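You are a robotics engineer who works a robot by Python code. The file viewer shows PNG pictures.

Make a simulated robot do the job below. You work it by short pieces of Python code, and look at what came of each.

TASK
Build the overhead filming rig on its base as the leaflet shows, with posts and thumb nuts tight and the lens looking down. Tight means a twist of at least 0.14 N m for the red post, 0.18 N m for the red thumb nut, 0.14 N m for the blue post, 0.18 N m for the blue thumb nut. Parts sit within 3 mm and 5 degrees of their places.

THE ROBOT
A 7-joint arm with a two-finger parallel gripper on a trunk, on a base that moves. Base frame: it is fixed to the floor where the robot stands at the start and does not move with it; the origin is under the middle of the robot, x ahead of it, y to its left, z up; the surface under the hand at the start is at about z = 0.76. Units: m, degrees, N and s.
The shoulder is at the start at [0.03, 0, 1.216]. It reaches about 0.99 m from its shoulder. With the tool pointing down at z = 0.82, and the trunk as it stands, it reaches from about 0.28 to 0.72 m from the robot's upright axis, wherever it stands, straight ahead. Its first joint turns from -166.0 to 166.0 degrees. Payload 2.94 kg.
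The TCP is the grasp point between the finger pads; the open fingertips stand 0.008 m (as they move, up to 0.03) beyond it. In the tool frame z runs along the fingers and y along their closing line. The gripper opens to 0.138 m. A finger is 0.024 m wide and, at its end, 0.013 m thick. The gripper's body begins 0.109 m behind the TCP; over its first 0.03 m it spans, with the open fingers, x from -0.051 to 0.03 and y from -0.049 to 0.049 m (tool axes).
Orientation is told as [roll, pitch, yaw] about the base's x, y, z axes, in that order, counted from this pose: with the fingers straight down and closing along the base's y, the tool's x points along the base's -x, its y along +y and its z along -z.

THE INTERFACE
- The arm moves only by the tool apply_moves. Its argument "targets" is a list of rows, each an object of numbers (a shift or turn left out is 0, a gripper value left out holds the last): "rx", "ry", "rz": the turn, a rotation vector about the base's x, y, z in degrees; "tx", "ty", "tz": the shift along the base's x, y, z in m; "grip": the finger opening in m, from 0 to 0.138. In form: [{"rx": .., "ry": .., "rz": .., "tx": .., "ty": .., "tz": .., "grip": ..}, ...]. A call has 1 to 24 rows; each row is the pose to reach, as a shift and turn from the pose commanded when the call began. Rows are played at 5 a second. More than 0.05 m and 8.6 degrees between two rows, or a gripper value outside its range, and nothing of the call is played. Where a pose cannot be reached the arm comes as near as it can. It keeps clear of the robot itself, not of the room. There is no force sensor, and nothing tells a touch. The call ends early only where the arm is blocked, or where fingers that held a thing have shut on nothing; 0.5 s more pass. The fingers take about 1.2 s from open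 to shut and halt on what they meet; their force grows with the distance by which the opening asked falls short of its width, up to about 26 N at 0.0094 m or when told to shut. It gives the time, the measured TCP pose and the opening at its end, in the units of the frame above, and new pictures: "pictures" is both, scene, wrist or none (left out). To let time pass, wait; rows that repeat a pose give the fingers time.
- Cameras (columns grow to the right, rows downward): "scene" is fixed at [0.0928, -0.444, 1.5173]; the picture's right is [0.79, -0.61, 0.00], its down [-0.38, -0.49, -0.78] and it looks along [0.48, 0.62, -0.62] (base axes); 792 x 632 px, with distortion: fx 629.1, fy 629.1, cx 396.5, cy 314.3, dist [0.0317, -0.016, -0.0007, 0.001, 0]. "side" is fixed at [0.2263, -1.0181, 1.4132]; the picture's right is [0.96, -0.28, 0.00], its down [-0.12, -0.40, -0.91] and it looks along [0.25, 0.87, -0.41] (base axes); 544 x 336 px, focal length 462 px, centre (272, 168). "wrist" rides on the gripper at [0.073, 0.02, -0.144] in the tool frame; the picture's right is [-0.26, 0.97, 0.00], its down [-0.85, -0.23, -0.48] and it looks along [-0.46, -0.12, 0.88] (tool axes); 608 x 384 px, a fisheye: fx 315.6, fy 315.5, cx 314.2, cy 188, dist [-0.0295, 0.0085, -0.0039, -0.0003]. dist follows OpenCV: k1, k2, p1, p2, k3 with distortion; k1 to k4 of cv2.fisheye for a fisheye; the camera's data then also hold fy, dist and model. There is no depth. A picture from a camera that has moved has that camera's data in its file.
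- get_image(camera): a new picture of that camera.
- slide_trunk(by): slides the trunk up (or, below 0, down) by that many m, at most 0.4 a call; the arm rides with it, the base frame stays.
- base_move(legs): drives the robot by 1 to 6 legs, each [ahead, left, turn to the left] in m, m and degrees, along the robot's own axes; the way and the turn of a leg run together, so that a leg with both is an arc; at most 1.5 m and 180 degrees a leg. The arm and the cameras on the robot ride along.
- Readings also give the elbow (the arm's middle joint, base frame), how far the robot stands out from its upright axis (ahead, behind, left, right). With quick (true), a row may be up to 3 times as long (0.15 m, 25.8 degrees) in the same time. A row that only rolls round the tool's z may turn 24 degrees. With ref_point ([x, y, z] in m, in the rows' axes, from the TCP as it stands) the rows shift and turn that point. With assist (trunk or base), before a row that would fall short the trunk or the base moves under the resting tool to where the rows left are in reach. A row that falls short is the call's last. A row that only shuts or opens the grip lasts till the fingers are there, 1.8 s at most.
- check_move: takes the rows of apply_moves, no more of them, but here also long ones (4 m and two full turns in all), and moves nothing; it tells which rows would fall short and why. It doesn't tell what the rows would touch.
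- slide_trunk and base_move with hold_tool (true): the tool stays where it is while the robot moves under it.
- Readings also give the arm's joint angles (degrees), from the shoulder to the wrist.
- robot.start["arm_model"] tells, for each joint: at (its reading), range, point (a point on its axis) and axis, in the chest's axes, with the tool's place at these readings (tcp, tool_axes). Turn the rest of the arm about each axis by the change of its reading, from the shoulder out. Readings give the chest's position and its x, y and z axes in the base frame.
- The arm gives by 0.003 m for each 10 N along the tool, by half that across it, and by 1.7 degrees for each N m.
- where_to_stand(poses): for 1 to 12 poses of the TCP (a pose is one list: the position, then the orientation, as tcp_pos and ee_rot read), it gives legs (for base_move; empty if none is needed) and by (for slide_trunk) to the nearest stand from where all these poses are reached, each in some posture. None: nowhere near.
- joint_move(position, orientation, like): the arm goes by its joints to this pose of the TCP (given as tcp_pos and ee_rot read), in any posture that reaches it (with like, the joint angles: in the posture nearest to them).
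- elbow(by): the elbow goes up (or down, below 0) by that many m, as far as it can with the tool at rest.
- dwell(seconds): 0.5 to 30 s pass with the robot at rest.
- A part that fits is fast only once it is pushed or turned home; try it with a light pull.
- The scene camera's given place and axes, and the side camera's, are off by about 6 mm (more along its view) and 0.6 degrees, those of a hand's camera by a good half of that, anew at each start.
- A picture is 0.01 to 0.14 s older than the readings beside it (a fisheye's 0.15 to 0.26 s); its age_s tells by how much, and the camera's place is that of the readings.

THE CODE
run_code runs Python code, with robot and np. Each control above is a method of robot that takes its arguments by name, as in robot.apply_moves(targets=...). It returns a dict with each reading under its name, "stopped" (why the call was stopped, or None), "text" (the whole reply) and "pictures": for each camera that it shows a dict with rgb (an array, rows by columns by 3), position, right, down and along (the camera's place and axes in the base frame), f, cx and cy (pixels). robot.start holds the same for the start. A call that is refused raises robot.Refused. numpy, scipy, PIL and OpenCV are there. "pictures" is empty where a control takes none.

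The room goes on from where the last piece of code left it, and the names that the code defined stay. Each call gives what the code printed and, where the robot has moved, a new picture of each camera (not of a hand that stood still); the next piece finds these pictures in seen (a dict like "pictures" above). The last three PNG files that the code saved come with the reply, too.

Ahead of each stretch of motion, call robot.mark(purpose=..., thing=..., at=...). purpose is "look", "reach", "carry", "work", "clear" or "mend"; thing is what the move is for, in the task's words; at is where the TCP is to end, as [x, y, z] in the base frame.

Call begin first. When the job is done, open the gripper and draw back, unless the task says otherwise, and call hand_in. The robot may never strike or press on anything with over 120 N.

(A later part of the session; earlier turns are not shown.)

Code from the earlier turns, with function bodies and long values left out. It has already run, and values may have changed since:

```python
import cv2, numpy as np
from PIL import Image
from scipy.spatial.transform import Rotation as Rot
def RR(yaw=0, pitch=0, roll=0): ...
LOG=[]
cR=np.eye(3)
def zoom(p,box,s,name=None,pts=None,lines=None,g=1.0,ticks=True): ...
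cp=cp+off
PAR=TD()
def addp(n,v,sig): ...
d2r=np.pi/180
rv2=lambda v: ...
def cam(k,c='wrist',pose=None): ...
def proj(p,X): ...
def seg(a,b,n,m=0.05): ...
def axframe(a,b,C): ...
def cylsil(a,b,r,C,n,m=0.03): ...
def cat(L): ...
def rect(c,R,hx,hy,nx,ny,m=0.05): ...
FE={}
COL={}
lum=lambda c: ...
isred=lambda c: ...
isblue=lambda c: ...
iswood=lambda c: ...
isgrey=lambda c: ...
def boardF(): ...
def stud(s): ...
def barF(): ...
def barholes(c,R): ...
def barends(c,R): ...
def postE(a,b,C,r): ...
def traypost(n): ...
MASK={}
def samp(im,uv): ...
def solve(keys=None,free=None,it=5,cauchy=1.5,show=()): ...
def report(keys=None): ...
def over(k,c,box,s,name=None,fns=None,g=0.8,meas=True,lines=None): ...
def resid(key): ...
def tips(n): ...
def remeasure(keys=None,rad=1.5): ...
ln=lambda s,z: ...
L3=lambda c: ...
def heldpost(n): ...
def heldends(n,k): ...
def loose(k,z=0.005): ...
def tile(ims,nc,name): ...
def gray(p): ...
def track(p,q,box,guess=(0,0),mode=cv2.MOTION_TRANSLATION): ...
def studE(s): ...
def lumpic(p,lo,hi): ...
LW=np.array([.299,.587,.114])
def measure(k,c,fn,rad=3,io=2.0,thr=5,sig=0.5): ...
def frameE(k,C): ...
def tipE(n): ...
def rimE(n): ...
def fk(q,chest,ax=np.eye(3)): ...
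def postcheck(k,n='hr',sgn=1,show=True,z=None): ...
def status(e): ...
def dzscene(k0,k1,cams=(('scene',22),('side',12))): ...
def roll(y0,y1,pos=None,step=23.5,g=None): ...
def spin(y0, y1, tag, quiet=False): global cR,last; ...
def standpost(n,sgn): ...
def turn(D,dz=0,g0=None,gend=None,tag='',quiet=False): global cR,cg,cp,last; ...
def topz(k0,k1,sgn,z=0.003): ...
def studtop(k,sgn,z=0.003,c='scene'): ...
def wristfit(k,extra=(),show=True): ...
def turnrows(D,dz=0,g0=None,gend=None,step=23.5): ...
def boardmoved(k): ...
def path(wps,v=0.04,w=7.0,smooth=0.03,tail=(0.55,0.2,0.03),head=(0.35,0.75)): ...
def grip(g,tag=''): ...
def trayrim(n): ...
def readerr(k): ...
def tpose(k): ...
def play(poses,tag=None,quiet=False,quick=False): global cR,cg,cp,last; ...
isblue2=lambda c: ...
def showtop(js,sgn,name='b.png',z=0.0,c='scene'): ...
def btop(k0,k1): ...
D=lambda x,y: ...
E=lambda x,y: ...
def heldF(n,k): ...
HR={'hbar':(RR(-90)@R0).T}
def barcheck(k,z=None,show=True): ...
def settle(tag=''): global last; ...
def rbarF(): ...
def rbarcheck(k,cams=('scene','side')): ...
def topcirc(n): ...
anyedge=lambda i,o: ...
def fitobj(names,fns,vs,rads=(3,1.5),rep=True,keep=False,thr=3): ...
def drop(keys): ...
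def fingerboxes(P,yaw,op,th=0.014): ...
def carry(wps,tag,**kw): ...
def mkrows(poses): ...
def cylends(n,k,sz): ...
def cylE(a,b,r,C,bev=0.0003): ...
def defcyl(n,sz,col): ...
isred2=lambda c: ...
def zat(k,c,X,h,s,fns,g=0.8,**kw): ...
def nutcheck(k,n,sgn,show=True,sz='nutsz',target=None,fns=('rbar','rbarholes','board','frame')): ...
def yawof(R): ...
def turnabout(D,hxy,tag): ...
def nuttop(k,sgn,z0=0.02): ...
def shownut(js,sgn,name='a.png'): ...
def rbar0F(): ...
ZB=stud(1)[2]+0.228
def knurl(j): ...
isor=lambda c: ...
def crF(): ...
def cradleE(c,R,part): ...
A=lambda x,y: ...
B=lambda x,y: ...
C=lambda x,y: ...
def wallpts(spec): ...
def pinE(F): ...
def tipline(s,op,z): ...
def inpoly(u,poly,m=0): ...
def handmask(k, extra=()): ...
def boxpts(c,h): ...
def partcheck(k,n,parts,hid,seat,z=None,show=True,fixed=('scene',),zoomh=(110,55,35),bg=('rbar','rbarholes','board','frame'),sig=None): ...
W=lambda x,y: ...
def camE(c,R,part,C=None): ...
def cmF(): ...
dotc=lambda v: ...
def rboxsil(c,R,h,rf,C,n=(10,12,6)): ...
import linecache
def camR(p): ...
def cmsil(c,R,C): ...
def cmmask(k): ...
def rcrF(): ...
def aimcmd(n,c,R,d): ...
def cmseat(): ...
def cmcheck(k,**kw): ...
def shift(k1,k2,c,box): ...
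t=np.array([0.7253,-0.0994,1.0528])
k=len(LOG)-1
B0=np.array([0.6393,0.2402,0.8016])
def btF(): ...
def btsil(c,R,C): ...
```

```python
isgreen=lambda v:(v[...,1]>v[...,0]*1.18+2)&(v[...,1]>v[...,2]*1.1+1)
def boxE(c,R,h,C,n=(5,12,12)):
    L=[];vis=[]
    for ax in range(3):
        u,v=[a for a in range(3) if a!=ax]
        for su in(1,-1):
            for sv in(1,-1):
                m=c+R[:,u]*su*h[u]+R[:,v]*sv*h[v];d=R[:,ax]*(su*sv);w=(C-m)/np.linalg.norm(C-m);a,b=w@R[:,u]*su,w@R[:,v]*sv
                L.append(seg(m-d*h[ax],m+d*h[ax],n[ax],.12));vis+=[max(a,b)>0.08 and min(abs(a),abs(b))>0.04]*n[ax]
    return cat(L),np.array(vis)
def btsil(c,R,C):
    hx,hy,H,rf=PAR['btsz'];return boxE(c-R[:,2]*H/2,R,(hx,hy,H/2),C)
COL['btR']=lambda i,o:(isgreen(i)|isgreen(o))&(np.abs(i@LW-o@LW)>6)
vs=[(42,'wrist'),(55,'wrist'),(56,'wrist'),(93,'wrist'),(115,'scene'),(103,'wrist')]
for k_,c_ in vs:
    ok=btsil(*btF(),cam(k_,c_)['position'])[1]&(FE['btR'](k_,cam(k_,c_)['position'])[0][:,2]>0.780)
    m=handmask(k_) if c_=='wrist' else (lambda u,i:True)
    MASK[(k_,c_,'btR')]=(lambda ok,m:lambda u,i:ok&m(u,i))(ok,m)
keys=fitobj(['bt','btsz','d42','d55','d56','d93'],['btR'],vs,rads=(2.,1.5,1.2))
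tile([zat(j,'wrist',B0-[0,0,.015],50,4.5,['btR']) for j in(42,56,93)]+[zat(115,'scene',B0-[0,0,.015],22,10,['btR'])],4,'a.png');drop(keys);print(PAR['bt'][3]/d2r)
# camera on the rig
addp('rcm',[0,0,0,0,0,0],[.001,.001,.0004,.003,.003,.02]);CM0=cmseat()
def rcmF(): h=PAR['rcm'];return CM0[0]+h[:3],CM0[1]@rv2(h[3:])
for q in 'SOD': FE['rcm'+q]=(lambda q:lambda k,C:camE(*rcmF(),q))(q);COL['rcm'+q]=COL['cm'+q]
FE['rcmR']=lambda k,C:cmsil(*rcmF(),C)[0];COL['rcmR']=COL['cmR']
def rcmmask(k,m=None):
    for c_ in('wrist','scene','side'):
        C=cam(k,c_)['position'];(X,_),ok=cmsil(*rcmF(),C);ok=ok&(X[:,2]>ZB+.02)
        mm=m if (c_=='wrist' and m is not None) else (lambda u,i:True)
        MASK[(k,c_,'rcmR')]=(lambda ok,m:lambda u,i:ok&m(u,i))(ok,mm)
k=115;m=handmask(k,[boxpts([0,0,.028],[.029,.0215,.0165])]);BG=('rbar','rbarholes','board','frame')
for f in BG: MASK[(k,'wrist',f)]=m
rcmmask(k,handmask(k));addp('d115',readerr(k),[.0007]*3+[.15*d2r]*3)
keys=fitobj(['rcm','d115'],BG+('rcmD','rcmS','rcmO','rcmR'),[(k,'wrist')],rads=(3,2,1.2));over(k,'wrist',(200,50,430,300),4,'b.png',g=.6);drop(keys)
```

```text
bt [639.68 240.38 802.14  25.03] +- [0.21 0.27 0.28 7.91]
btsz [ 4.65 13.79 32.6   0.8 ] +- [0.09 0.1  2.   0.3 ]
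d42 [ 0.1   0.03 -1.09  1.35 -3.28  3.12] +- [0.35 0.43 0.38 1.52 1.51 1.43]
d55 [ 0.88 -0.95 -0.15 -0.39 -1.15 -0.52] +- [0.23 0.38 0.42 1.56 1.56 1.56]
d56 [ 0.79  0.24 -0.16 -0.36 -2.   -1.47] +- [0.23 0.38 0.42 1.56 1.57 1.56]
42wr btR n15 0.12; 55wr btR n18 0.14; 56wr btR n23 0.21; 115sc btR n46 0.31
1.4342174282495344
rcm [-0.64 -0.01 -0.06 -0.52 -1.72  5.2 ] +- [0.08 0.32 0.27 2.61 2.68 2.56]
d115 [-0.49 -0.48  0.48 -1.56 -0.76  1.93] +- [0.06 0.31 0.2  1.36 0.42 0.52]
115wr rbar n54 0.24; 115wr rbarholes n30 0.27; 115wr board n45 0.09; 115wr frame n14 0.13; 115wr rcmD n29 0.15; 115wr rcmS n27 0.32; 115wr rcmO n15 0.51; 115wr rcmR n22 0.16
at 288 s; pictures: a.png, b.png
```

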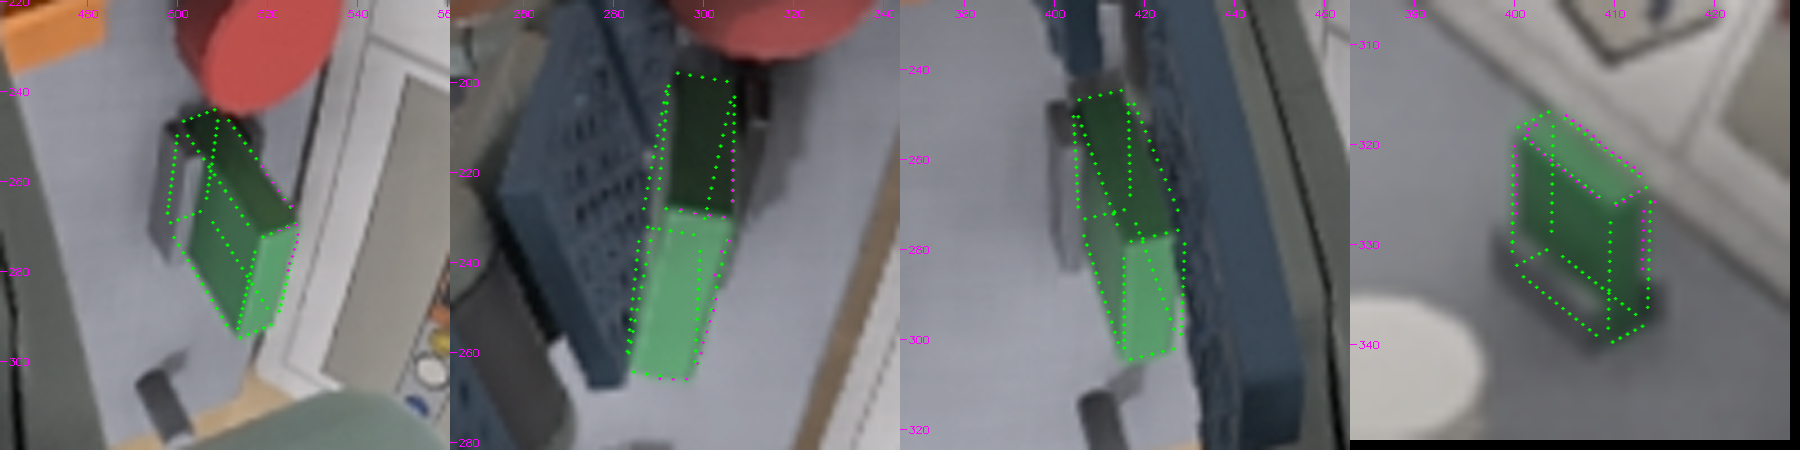

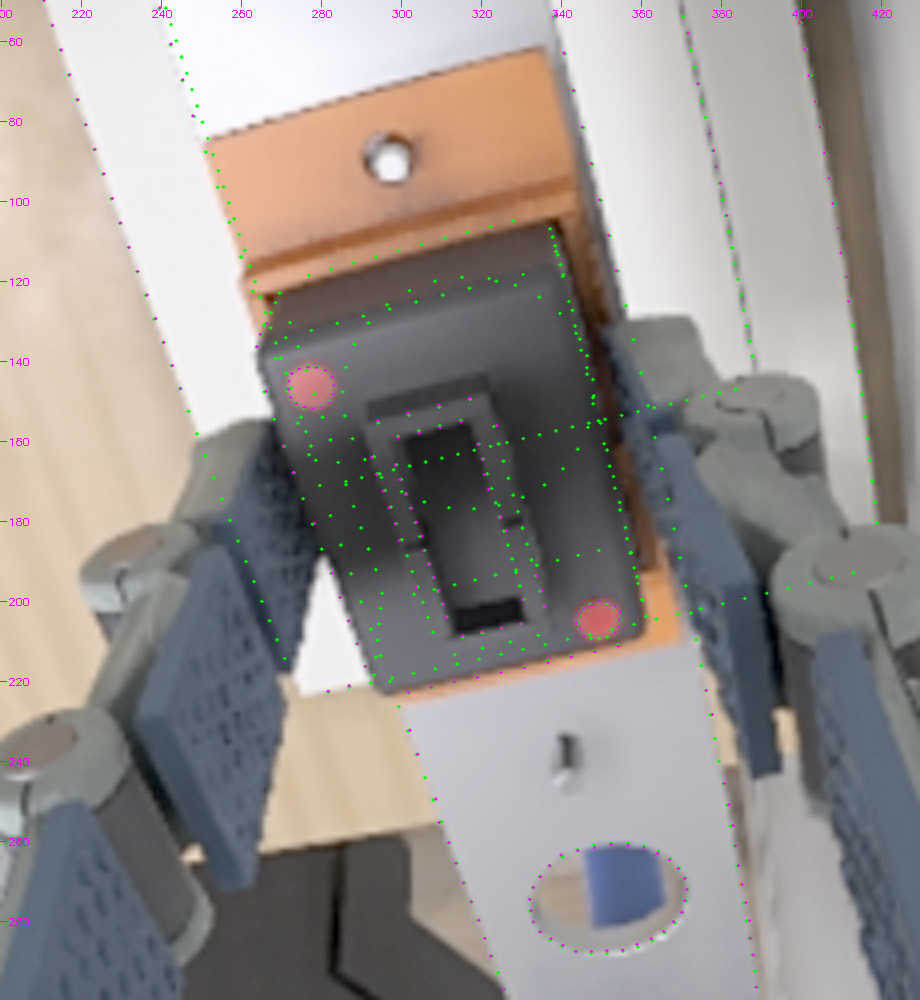

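```python
G=np.array([0.6393,0.2403,0.8160]);Rg=RR(-88.6)
robot.mark(purpose='reach',thing='battery',at=G.tolist())
wps=[(cp+[0,0,0.05],cR,None,0.025),([0.65,0.02,1.10],Rg,0.054),([0.628,0.18,1.01],Rg,0.026),(G+[0,0,0.085],Rg),(G+[0,0,0.035],Rg,None,0.03),(G,Rg,None,0.018)]
ps=path(wps,v=0.045,smooth=0.025);print(len(ps));print(np.array([p[0] for p in ps]).round(3)[:6])
play(ps,'at battery');k=settle('at battery')
def btmask(k,f,F,zmin=-1):
    for c_ in('wrist','scene','side'):
        C=cam(k,c_)['position'];(X,_),ok=btsil(*F,C);ok=ok&(X[:,2]>zmin)&visible(k,X,C)
        MASK[(k,c_,f)]=(lambda ok:lambda u,i:ok)(ok)
def visible(k,X,C):
    # is the line of sight from X to C free of the two fingers?
    P,Rt=tpose(k);op=LOG[k]['opening']/2;t=np.linspace(0.0005,0.12,240);d=(C-X);d/=np.linalg.norm(d,axis=1,keepdims=True)
    Q=((X[:,None]+t[None,:,None]*d[:,None])-P)@Rt;x,y,z=np.abs(Q[...,0]),np.abs(Q[...,1]),Q[...,2]
    hit=((x<.0125)&(y>op+.0006)&(y<op+.016)&(z<.031)&(z>-.11))|((x<.016)&(y>op+.005)&(y<op+.028)&(z<.012)&(z>-.11))
    return ~hit.any(1)
btmask(k,'btR',btF(),0.78);addp('bt',PAR['bt'].copy(),[.0005,.0005,.0005,.03])
keys=fitobj(['bt','btsz','d%d'%k],['btR'],[(k,'wrist'),(115,'scene'),(56,'wrist')],rads=(3.,1.5,1.2))
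P,Rt=tpose(k);print('in tool',Rt.T@(btF()[0]-P)*1e3,PAR['bt'][3]/d2r)
tile([zat(k,'wrist',B0-[0,0,.01],75,5,['btR']),zat(k,'scene',B0,35,10,['btR'])],2,'a.png');drop(keys)
```

```text
19
[[ 0.725 -0.099  1.061]
 [ 0.725 -0.099  1.08 ]
 [ 0.719 -0.09   1.098]
 [ 0.7   -0.059  1.102]
 [ 0.676 -0.022  1.101]
 [ 0.656  0.016  1.097]]
#116 at battery cmd [0.6393 0.2403 0.816 ] err mm [ 0.7 -0.9  1.5] deg [-0.1 -0.   0.1] fk [-0.  -1.1  0.5] [-0.11  0.    0.12] open 0.026 q [-16.1  57.8   3.9  93.7  -7.1  28.8 112.9] tilt [-0.0001 -0.0001]
#117 at battery cmd [0.6393 0.2403 0.816 ] err mm [ 0.8 -0.8  1.2] deg [-0.1 -0.   0.1] fk [-0.1 -1.1  0.5] [-0.12  0.01  0.12] open 0.026 q [-16.1  57.8   3.9  93.7  -7.1  28.8 112.9] tilt [0. 0.]
bt [639.53 240.34 802.24   2.79] +- [0.1  0.17 0.2  5.43]
btsz [ 4.73 13.79 32.6   0.8 ] +- [0.06 0.09 2.   0.3 ]
d117 [ 0.53 -0.11  0.19 -1.71  0.39  2.45] +- [0.13 0.25 0.44 1.57 1.55 1.55]
117wr btR n38 0.18; 115sc btR n46 0.28; 56wr btR n23 0.40
in tool [ 0.1753 -0.2916 13.9497] 0.15960133193436654
at 293 s; pictures: scene, wrist, side, a.png
```

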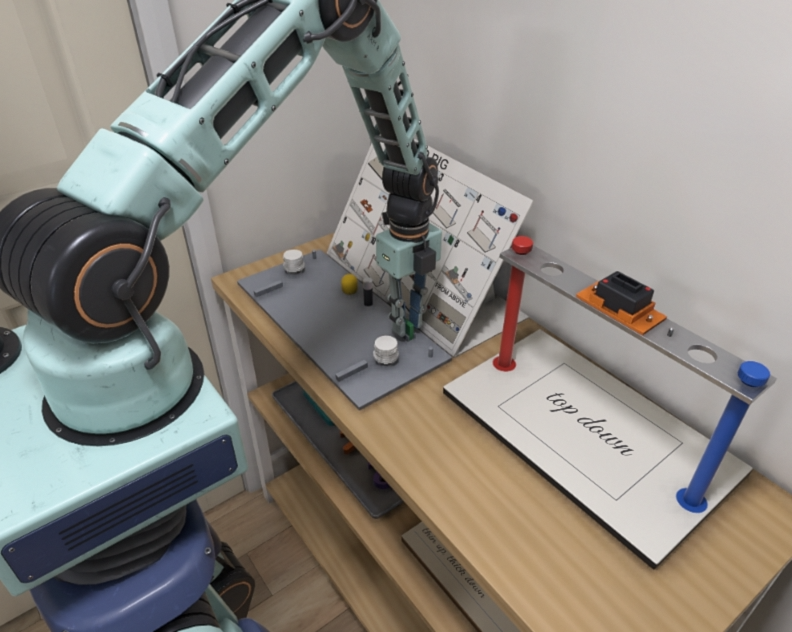

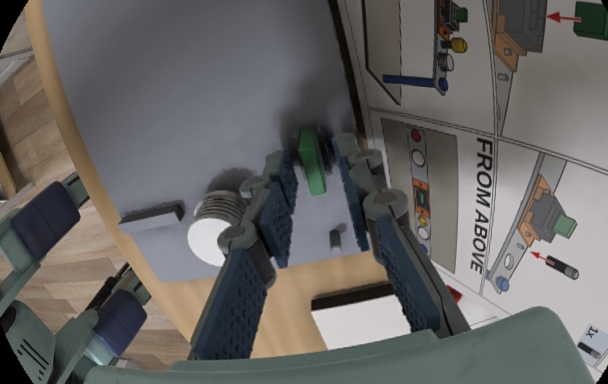

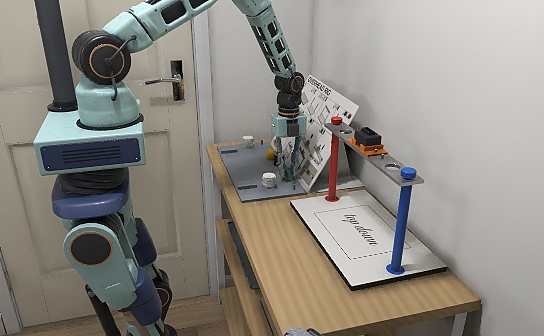

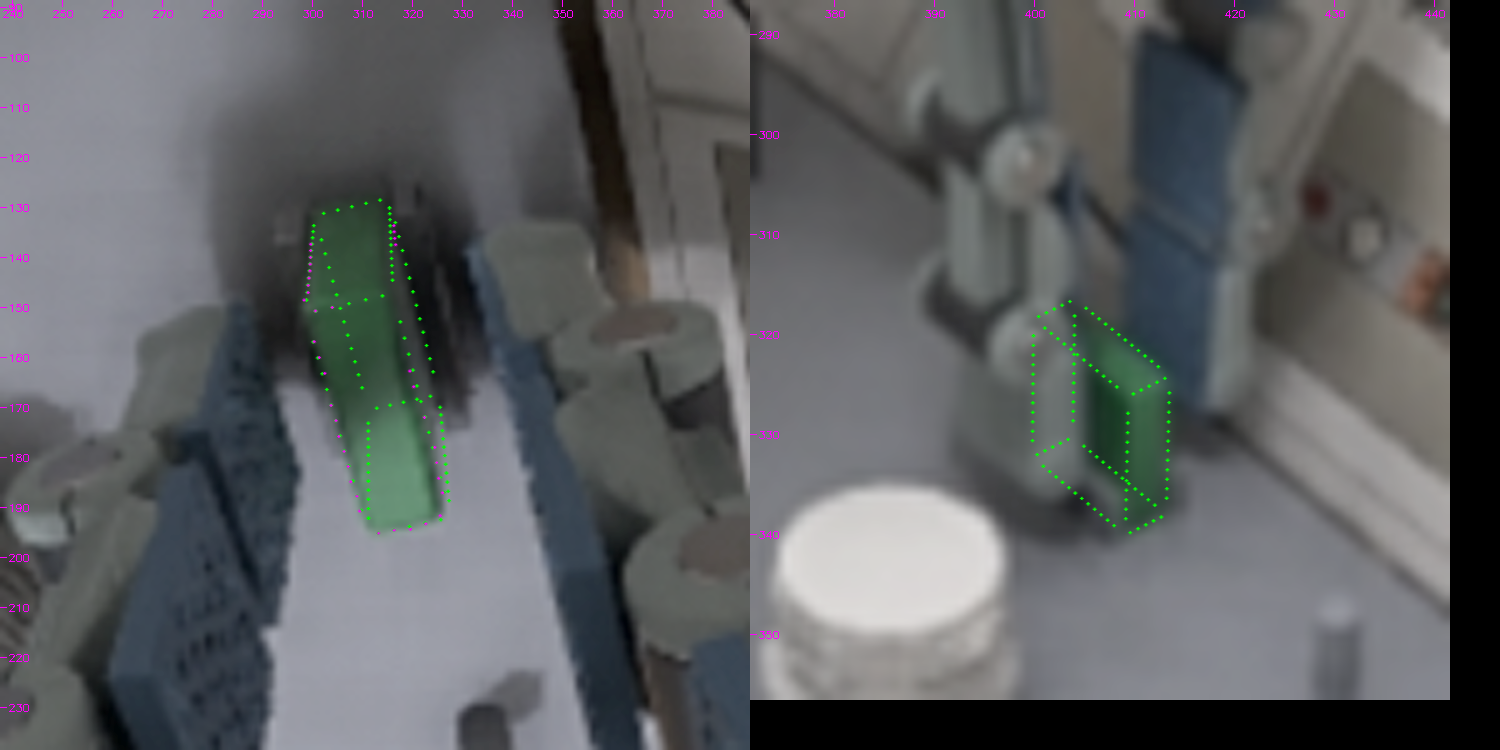

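```python
e=grip(0.0,'battery gripped');k=len(LOG)-1
def btsil(c,R,C):
    hx,hy,H,rf=PAR['btsz'];return rboxsil(c-R[:,2]*H/2,R,(hx,hy,H/2),rf,C,(5,12,12))
addp('btsz',[.0049,.0145,.0335,.0015],[.0005,.0007,.001,.0004]);addp('bt',PAR['bt'].copy(),[.001,.001,.001,.03])
COL['btR']=lambda i,o:(isgreen(i)^isgreen(o))&(np.abs(i@LW-o@LW)>5)
vs=[(42,'wrist'),(55,'wrist'),(56,'wrist'),(93,'wrist'),(115,'scene'),(117,'wrist'),(103,'wrist')]
for j,_ in vs: btmask(j,'btR',btF(),0.781)
keys=fitobj(['bt','btsz','d42','d55','d56','d93','d117'],['btR'],vs,rads=(2.,1.5,1.2))
tile([zat(j,c_,B0-[0,0,.015],50 if c_=='wrist' else 22,4.5 if c_=='wrist' else 10,['btR']) for j,c_ in vs[:6]],3,'a.png');drop(keys)
Image.fromarray(np.rot90(zoom(cam(117),(370,0,608,330),4.5,ticks=False))).save('b.png')
over(k,'wrist',(240,90,400,240),6,'c.png',['btR'],g=.6);
```

```text
#118 battery gripped cmd [0.6393 0.2403 0.816 ] err mm [ 0.6 -0.9  1.2] deg [-0.1 -0.   0.1] fk [-0.1 -1.1  0.5] [-0.12  0.01  0.12] open 0.0091 q [-16.1  57.8   3.9  93.7  -7.1  28.8 112.9] tilt [0. 0.]
bt [639.   239.97 803.03   1.16] +- [0.12 0.23 0.26 4.07]
btsz [ 4.49 14.07 33.5   1.32] +- [0.06 0.19 1.   0.34]
d42 [-0.44 -0.42 -0.98  1.22 -3.37  1.91] +- [0.32 0.42 0.35 1.49 1.49 1.38]
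d55 [ 1.19 -1.24  0.19 -0.72 -0.79 -0.06] +- [0.15 0.37 0.39 1.56 1.56 1.54]
d56 [-0.08  0.18  0.02 -0.63 -2.15 -2.17] +- [0.16 0.38 0.4  1.56 1.56 1.54]
d93 [ 0.06  0.34 -0.91  1.35  0.11 -2.02] +- [0.24 0.42 0.36 1.53 1.56 1.49]
d117 [ 0.44 -0.48  0.37 -1.88 -0.39  2.01] +- [0.16 0.3  0.44 1.57 1.55 1.56]
42wr btR n32 0.08; 55wr btR n23 0.16; 56wr btR n18 0.28; 93wr btR n13 0.12; 115sc btR n31 0.53; 117wr btR n32 0.22; 103wr btR n27 0.18
at 294 s; pictures: scene, wrist, side, a.png, b.png, c.png
```

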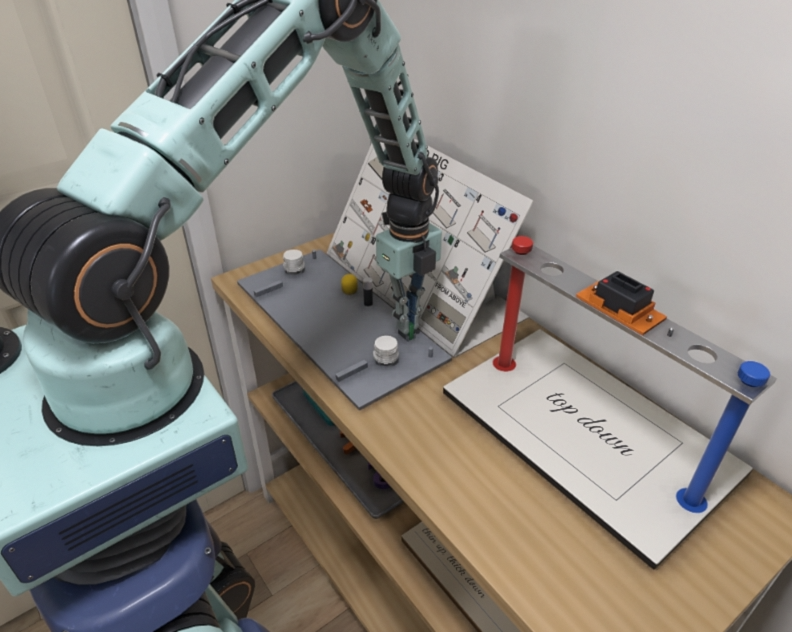

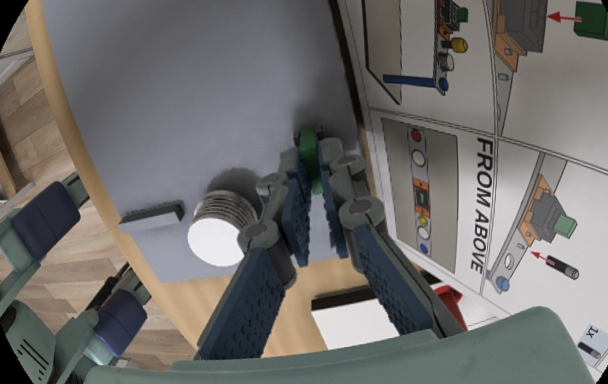

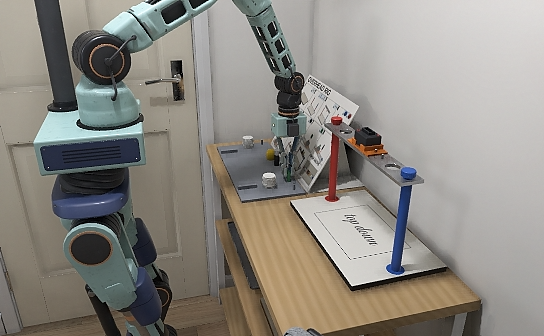

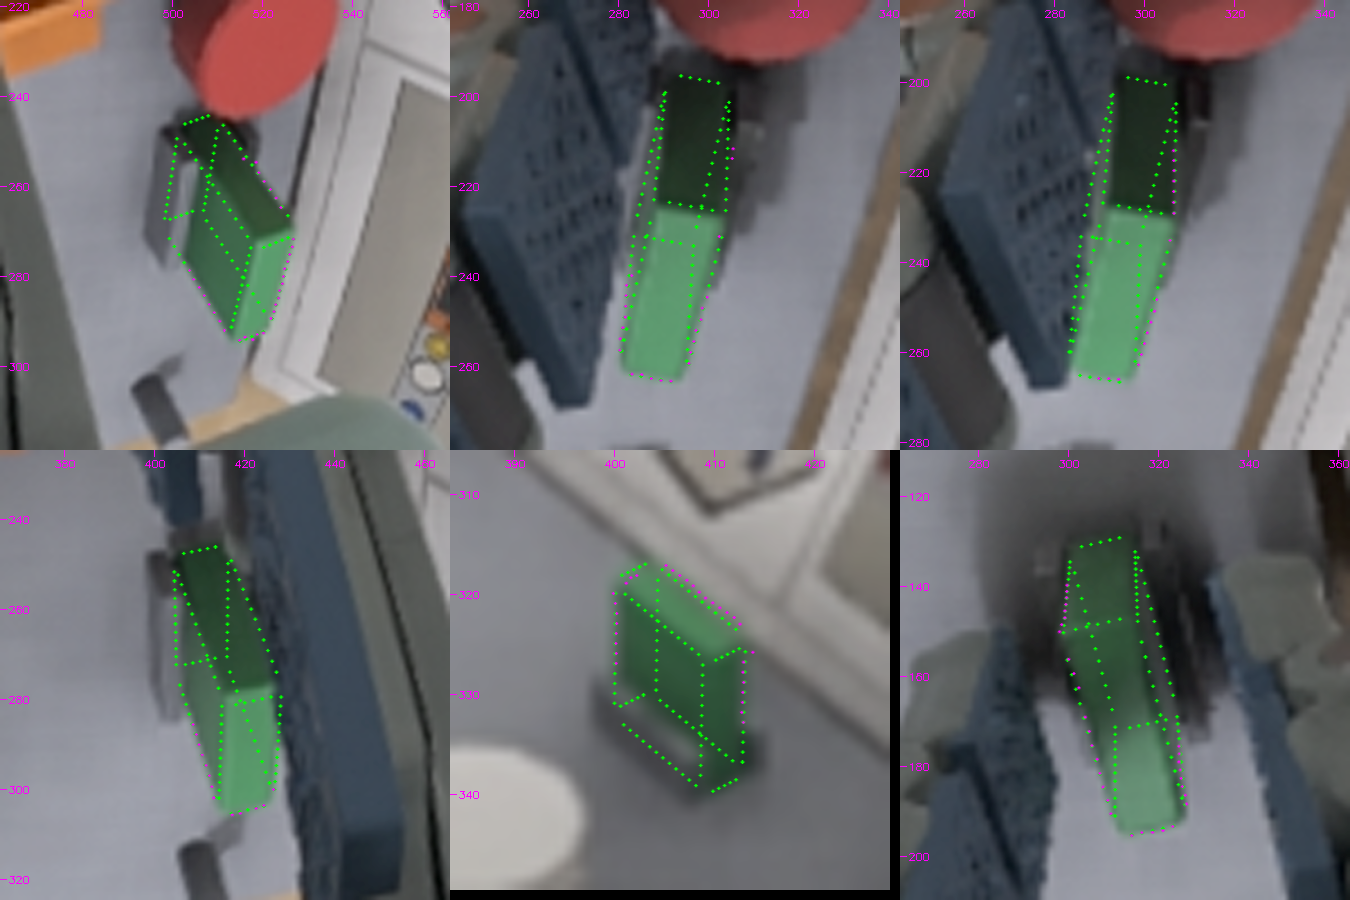

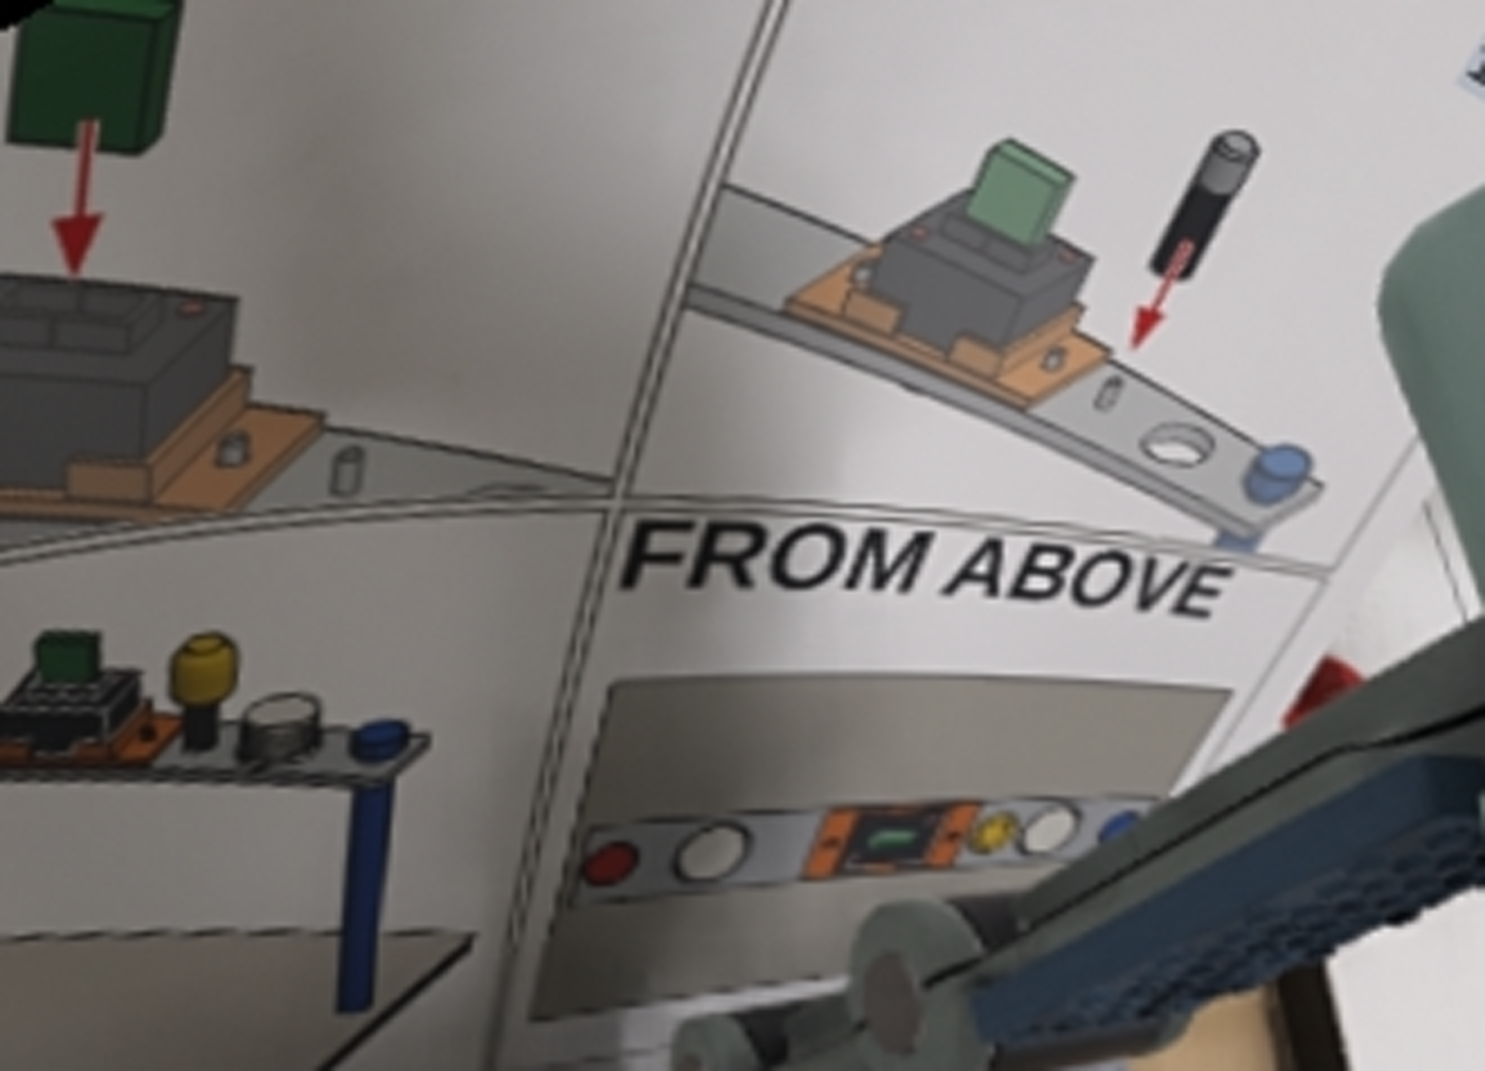

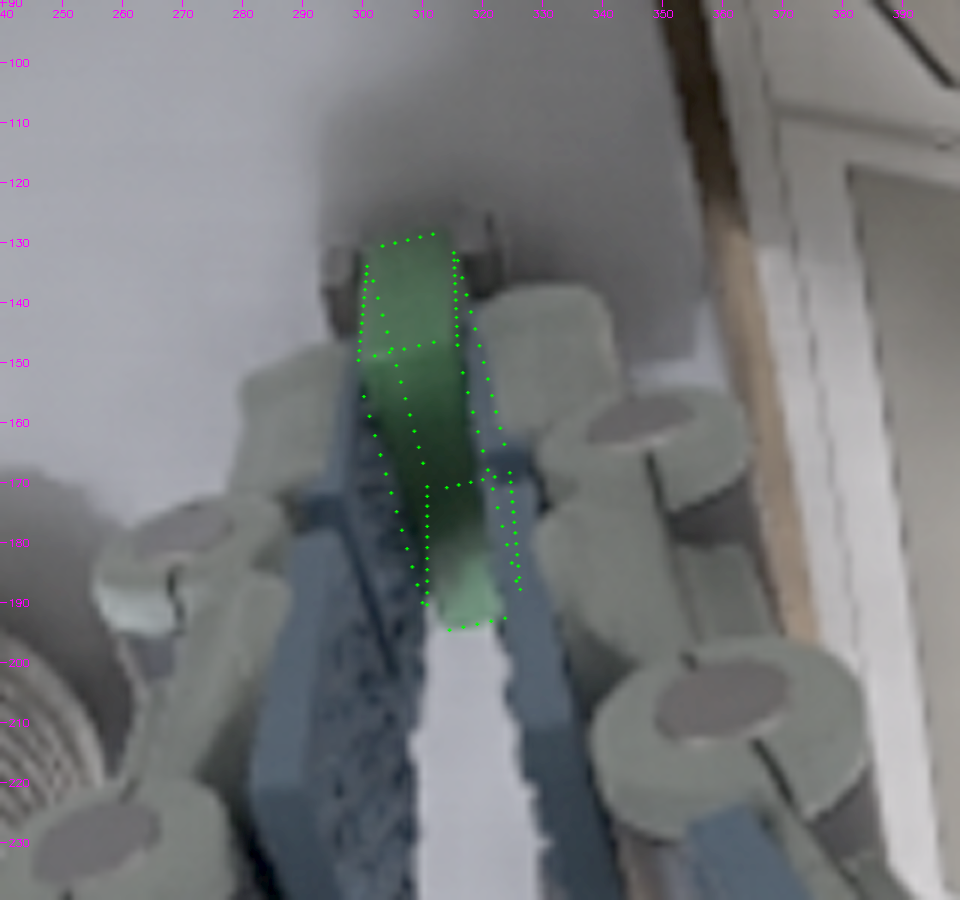

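```python
rcmmask(117);MASK[(117,'scene','rcmO')]=lambda u,i:i<0;MASK[(117,'scene','rcmS')]=lambda u,i:i<0
keys=fitobj(['rcm','d115'],BG+('rcmD','rcmS','rcmO','rcmR'),[(115,'wrist'),(117,'scene')],rads=(2,1.2));drop(keys)
PAR['btsz'][2]=.034;addp('btsz',PAR['btsz'].copy(),[.0001,.0002,.0004,.0002])
P,Rt=tpose(117);h=Rt.T@(btF()[0]-P);print(h)
HR['hbt']=HR['hbar'];addp('hbt',[h[0],0,h[2],0,0,0],[.0004,.0002,.0004,.01,.01,.005])
FE['hbtR']=lambda k,C:btsil(*heldF('hbt',k),C)[0];COL['hbtR']=COL['btR']
def btseat():
    c,R=rcmF();return c+[0,0,.034],RR(yawof(R))
d0=np.array([.0002,-.0009,-.0002,.001,-.003,.001])
cs,Rs=btseat();T,RT=aimcmd('hbt',cs+[0,0,.013],Rs,d0);print(T,Rot.from_matrix(RT).as_euler('xyz',degrees=True))
robot.mark(purpose='carry',thing='battery',at=(T-[0,0,.013]).tolist())
wps=[(cp+[0,0,0.04],cR,None,0.02),([0.63,0.21,0.99],cR),([0.645,0.08,1.13],RT),(T+[0,0,0.045],RT),(T,RT,None,0.02)]
ps=path(wps,v=0.045,smooth=.025);print(len(ps));print(np.array([p[0] for p in ps]).round(3)[[0,1,2,6,7,8,9,10,11,12,13]])
play(ps,'battery over slot');k=settle('battery hover')
def btcheck(k,**kw):
    btmask(k,'hbtR',heldF('hbt',k),rcmF()[0][2]+.009);h=PAR['hbt'];hid=[boxpts(h[:3]+[0,0,.017],[.0145,.005,.017])]
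    P,Rt=tpose(k);m=handmask(k,hid);rcmmask(k,m)
    for f in('rcmD','rcmS','rcmO'): MASK[(k,'wrist',f)]=m
    return partcheck2(k,'hbt',['hbtR'],hid,btseat(),near=('rcmD','rcmS','rcmO','rcmR'),**kw)
def righull(k,bat=False):
    P,Rt=tpose(k);c,R=rcmF();c2,R2=rcrF()
    L=[(c+np.array(boxpts([0,0,-.016],[.0215,.029,.016]))@R.T-P)@Rt,(c2+np.array(boxpts([0,0,.003],[.026,.052,.003]))@R2.T-P)@Rt]
    if bat: L.append((c+np.array(boxpts([0,0,.017],[.008,.018,.017]))@R.T-P)@Rt)
    return L
def partcheck2(k,n,parts,hid,seat,near=(),z=None,show=True,fixed=('scene',),sig=None,extra=(),bat=False,L=None,box=(200,50,430,290)):
    if z is not None: addp('d%d'%k,readerr(k),[.0007,.0007,z]+[.15*d2r]*3)
    if sig is not None: addp(n,PAR[n].copy(),sig)
    m=handmask(k,list(hid)+righull(k,bat)+list(extra))
    for f in BG: MASK[(k,'wrist',f)]=m
    keys=[(k,c_,f) for c_ in('wrist',)+tuple(fixed) for f in parts]+[(k,'wrist',f) for f in BG+tuple(near)]
    for rad in(3,2,1.2):
        for q in keys: measure(*q,rad,thr=3,io=1.5 if q[2] in parts else 2.0)
        solve(keys,[n,'d%d'%k],cauchy=max(rad,1.5),show=[n,'d%d'%k] if rad<2 else ())
    report(keys);c,R=heldF(n,k);cs,Rs=seat
    o=c-cs;rv=Rot.from_matrix(R@Rs.T).as_rotvec(degrees=True);print('part - seat mm',(o*1e3).round(2),'deg',rv.round(2))
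    if L: print('  lower end - seat mm',((o-(R[:,2]-Rs[:,2])*L)*1e3).round(2))
    if show:
        over(k,'wrist',box,4.5,'b.png',g=.65);tile([zat(k,'scene',c-[0,0,.02],45,8,parts),zat(k,'side',c-[0,0,.02],28,13,parts)],2,'a.png')
    drop(keys);return o,rv
o,rv=btcheck(k,z=.0007,L=.034)
```

```text
rcm [-0.64 -0.01 -0.04 -0.29 -0.53  4.82] +- [0.07 0.13 0.11 2.34 2.55 2.4 ]
d115 [-0.49 -0.49  0.47 -1.55 -0.74  1.92] +- [0.06 0.18 0.18 1.09 0.42 0.5 ]
115wr rbar n54 0.24; 115wr rbarholes n30 0.27; 115wr board n45 0.09; 115wr frame n13 0.13; 115wr rcmD n29 0.16; 115wr rcmS n27 0.32; 115wr rcmO n15 0.51; 115wr rcmR n22 0.18; 117sc rbar n89 0.13; 117sc rbarholes n49 0.16; 117sc board n117 0.23; 117sc frame n90 0.11; 117sc rcmD n31 0.28; 117sc rcmR n28 0.18
[ 0.0002 -0.0007  0.0133]
[ 0.7247 -0.1004  1.1022] [ -0.1737  -0.0516 -88.1451]
20
[[ 0.639  0.24   0.823]
 [ 0.639  0.24   0.837]
 [ 0.639  0.238  0.861]
 [ 0.633  0.188  1.013]
 [ 0.636  0.159  1.044]
 [ 0.639  0.131  1.076]
 [ 0.643  0.101  1.106]
 [ 0.651  0.069  1.127]
 [ 0.666  0.032  1.135]
 [ 0.684 -0.007  1.138]
 [ 0.701 -0.046  1.142]]
#119 battery over slot cmd [ 0.7247 -0.1004  1.1022] err mm [ 0.5  0.1 -0.5] deg [ 0.05 -0.07  0.15] fk [0.3 0.1 0.1] [0.06 0.04 0.15] open 0.0091 q [18.7 41.3  3.9 69.1 -2.8 69.9 73.2] tilt [0.     0.0001]
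#120 battery hover cmd [ 0.7247 -0.1004  1.1022] err mm [ 0.4 -0.  -0.1] deg [ 0.06 -0.17  0.15] fk [0.5 0.1 1.1] [ 0.04 -0.06  0.15] open 0.0091 q [18.7 41.2  3.9 69.1 -2.8 69.9 73.2] tilt [0. 0.]
hbt [ 0.58  0.   13.17  6.83 12.22 -2.68] +- [0.19 0.1  0.27 6.08 6.97 4.62]
d120 [ 0.52 -0.24 -0.2   3.44 -1.93  4.98] +- [0.08 0.12 0.22 1.09 0.36 0.6 ]
120wr hbtR n23 0.28; 120sc hbtR n17 0.16; 120wr rbar n39 0.17; 120wr rbarholes n7 0.16; 120wr board n58 0.14; 120wr frame n49 0.12; 120wr rcmD n16 0.15; 120wr rcmO n4 0.10; 120wr rcmR n7 0.08
part - seat mm [ 0.3   1.08 13.16] deg [0.83 0.48 0.38]
  lower end - seat mm [ 0.01  1.57 13.17]
at 299 s; pictures: scene, wrist, side, b.png, a.png
```

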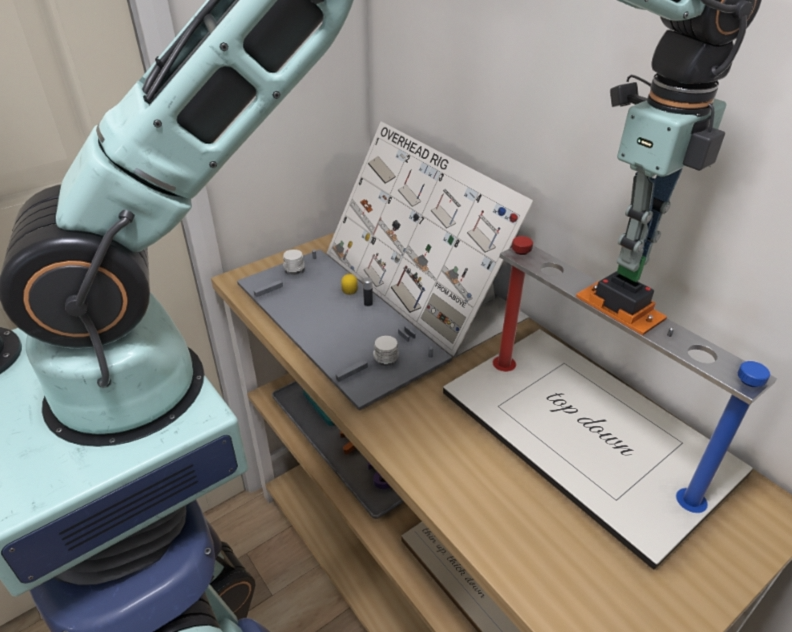

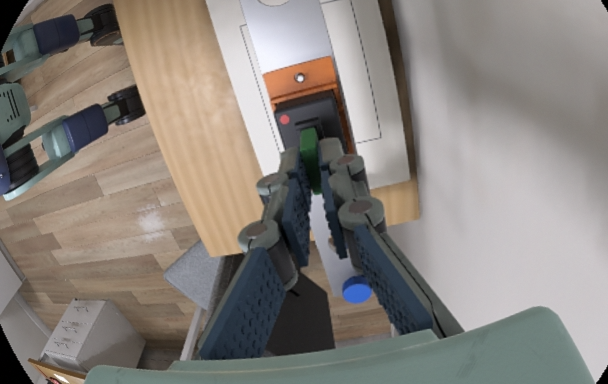

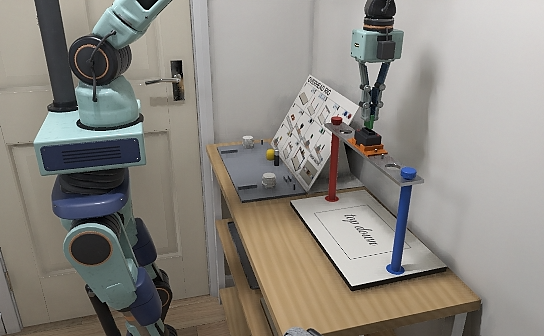

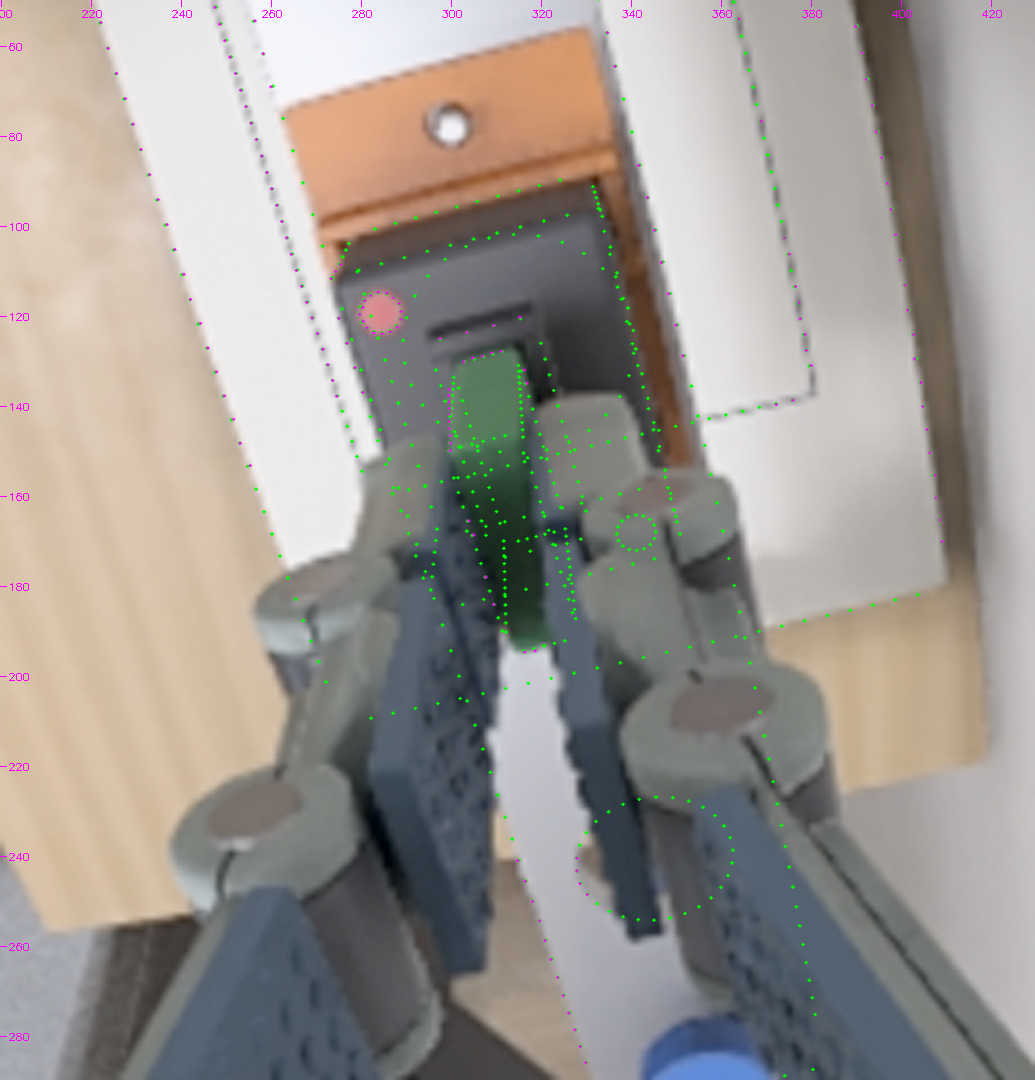

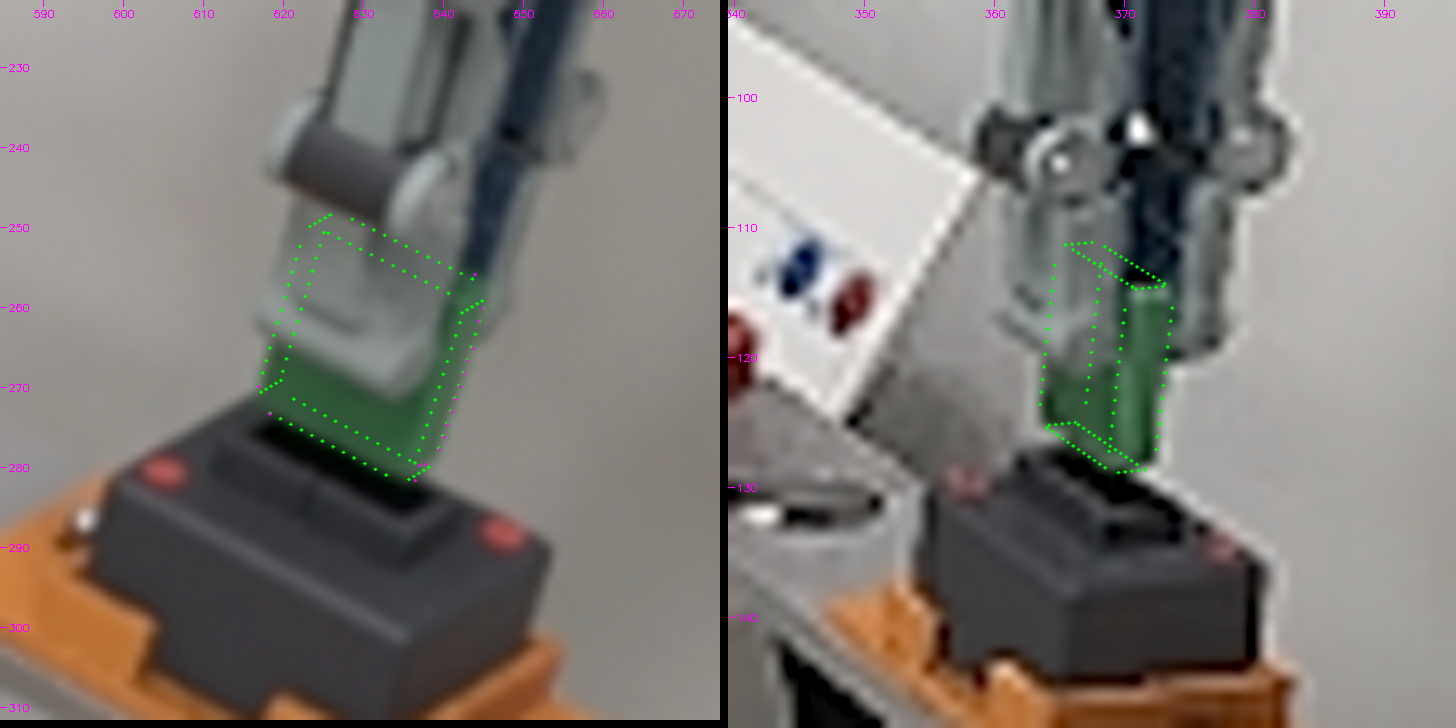

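```python
R1=rv2(np.radians([-0.4,-0.15,-0.3]))@cR
P1=cp+[-0.0001,-0.0009,0]
ps=path([(P1+[0,0,-0.003],R1),(P1+[0,0,-0.0125],R1)],v=0.004,smooth=0)
play(ps,'battery entering');k=settle('battery entering')
o,rv=btcheck(k,z=.003,L=.034,sig=[.0003,.0002,.001,.01,.01,.005])
```

```text
#121 battery entering cmd [ 0.7246 -0.1013  1.0897] err mm [3.  0.4 4.6] deg [-0.14 -0.14  0.05] fk [1.4 0.4 3.6] [-0.16 -0.18  0.02] open 0.0091 q [18.3 41.5  3.5 70.2 -3.1 68.1 73.9] tilt [-0.0005  0.0002]
#122 battery entering cmd [ 0.7246 -0.1013  1.0897] err mm [3.  0.4 4.6] deg [-0.14 -0.14  0.05] fk [1.4 0.4 3.6] [-0.16 -0.18  0.02] open 0.0091 q [18.3 41.5  3.5 70.2 -3.1 68.1 73.9] tilt [-0.0005  0.0002]
hbt [ 0.37  0.02 13.05  9.93  6.84 -4.13] +- [0.19 0.1  0.41 6.93 8.89 4.65]
d122 [ 0.51 -0.14  3.11 -1.85 -3.27  0.91] +- [0.08 0.12 0.25 1.16 0.36 0.6 ]
122wr hbtR n17 0.21; 122sc hbtR n10 0.19; 122wr rbar n39 0.17; 122wr rbarholes n6 0.20; 122wr board n58 0.09; 122wr frame n42 0.12; 122wr rcmD n16 0.14; 122wr rcmO n5 0.14; 122wr rcmR n7 0.14
part - seat mm [ 0.26 -0.09  4.09] deg [-0.19  0.42 -0.07]
  lower end - seat mm [ 0.01 -0.2   4.09]
at 301 s; pictures: scene, wrist, side, b.png, a.png
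```

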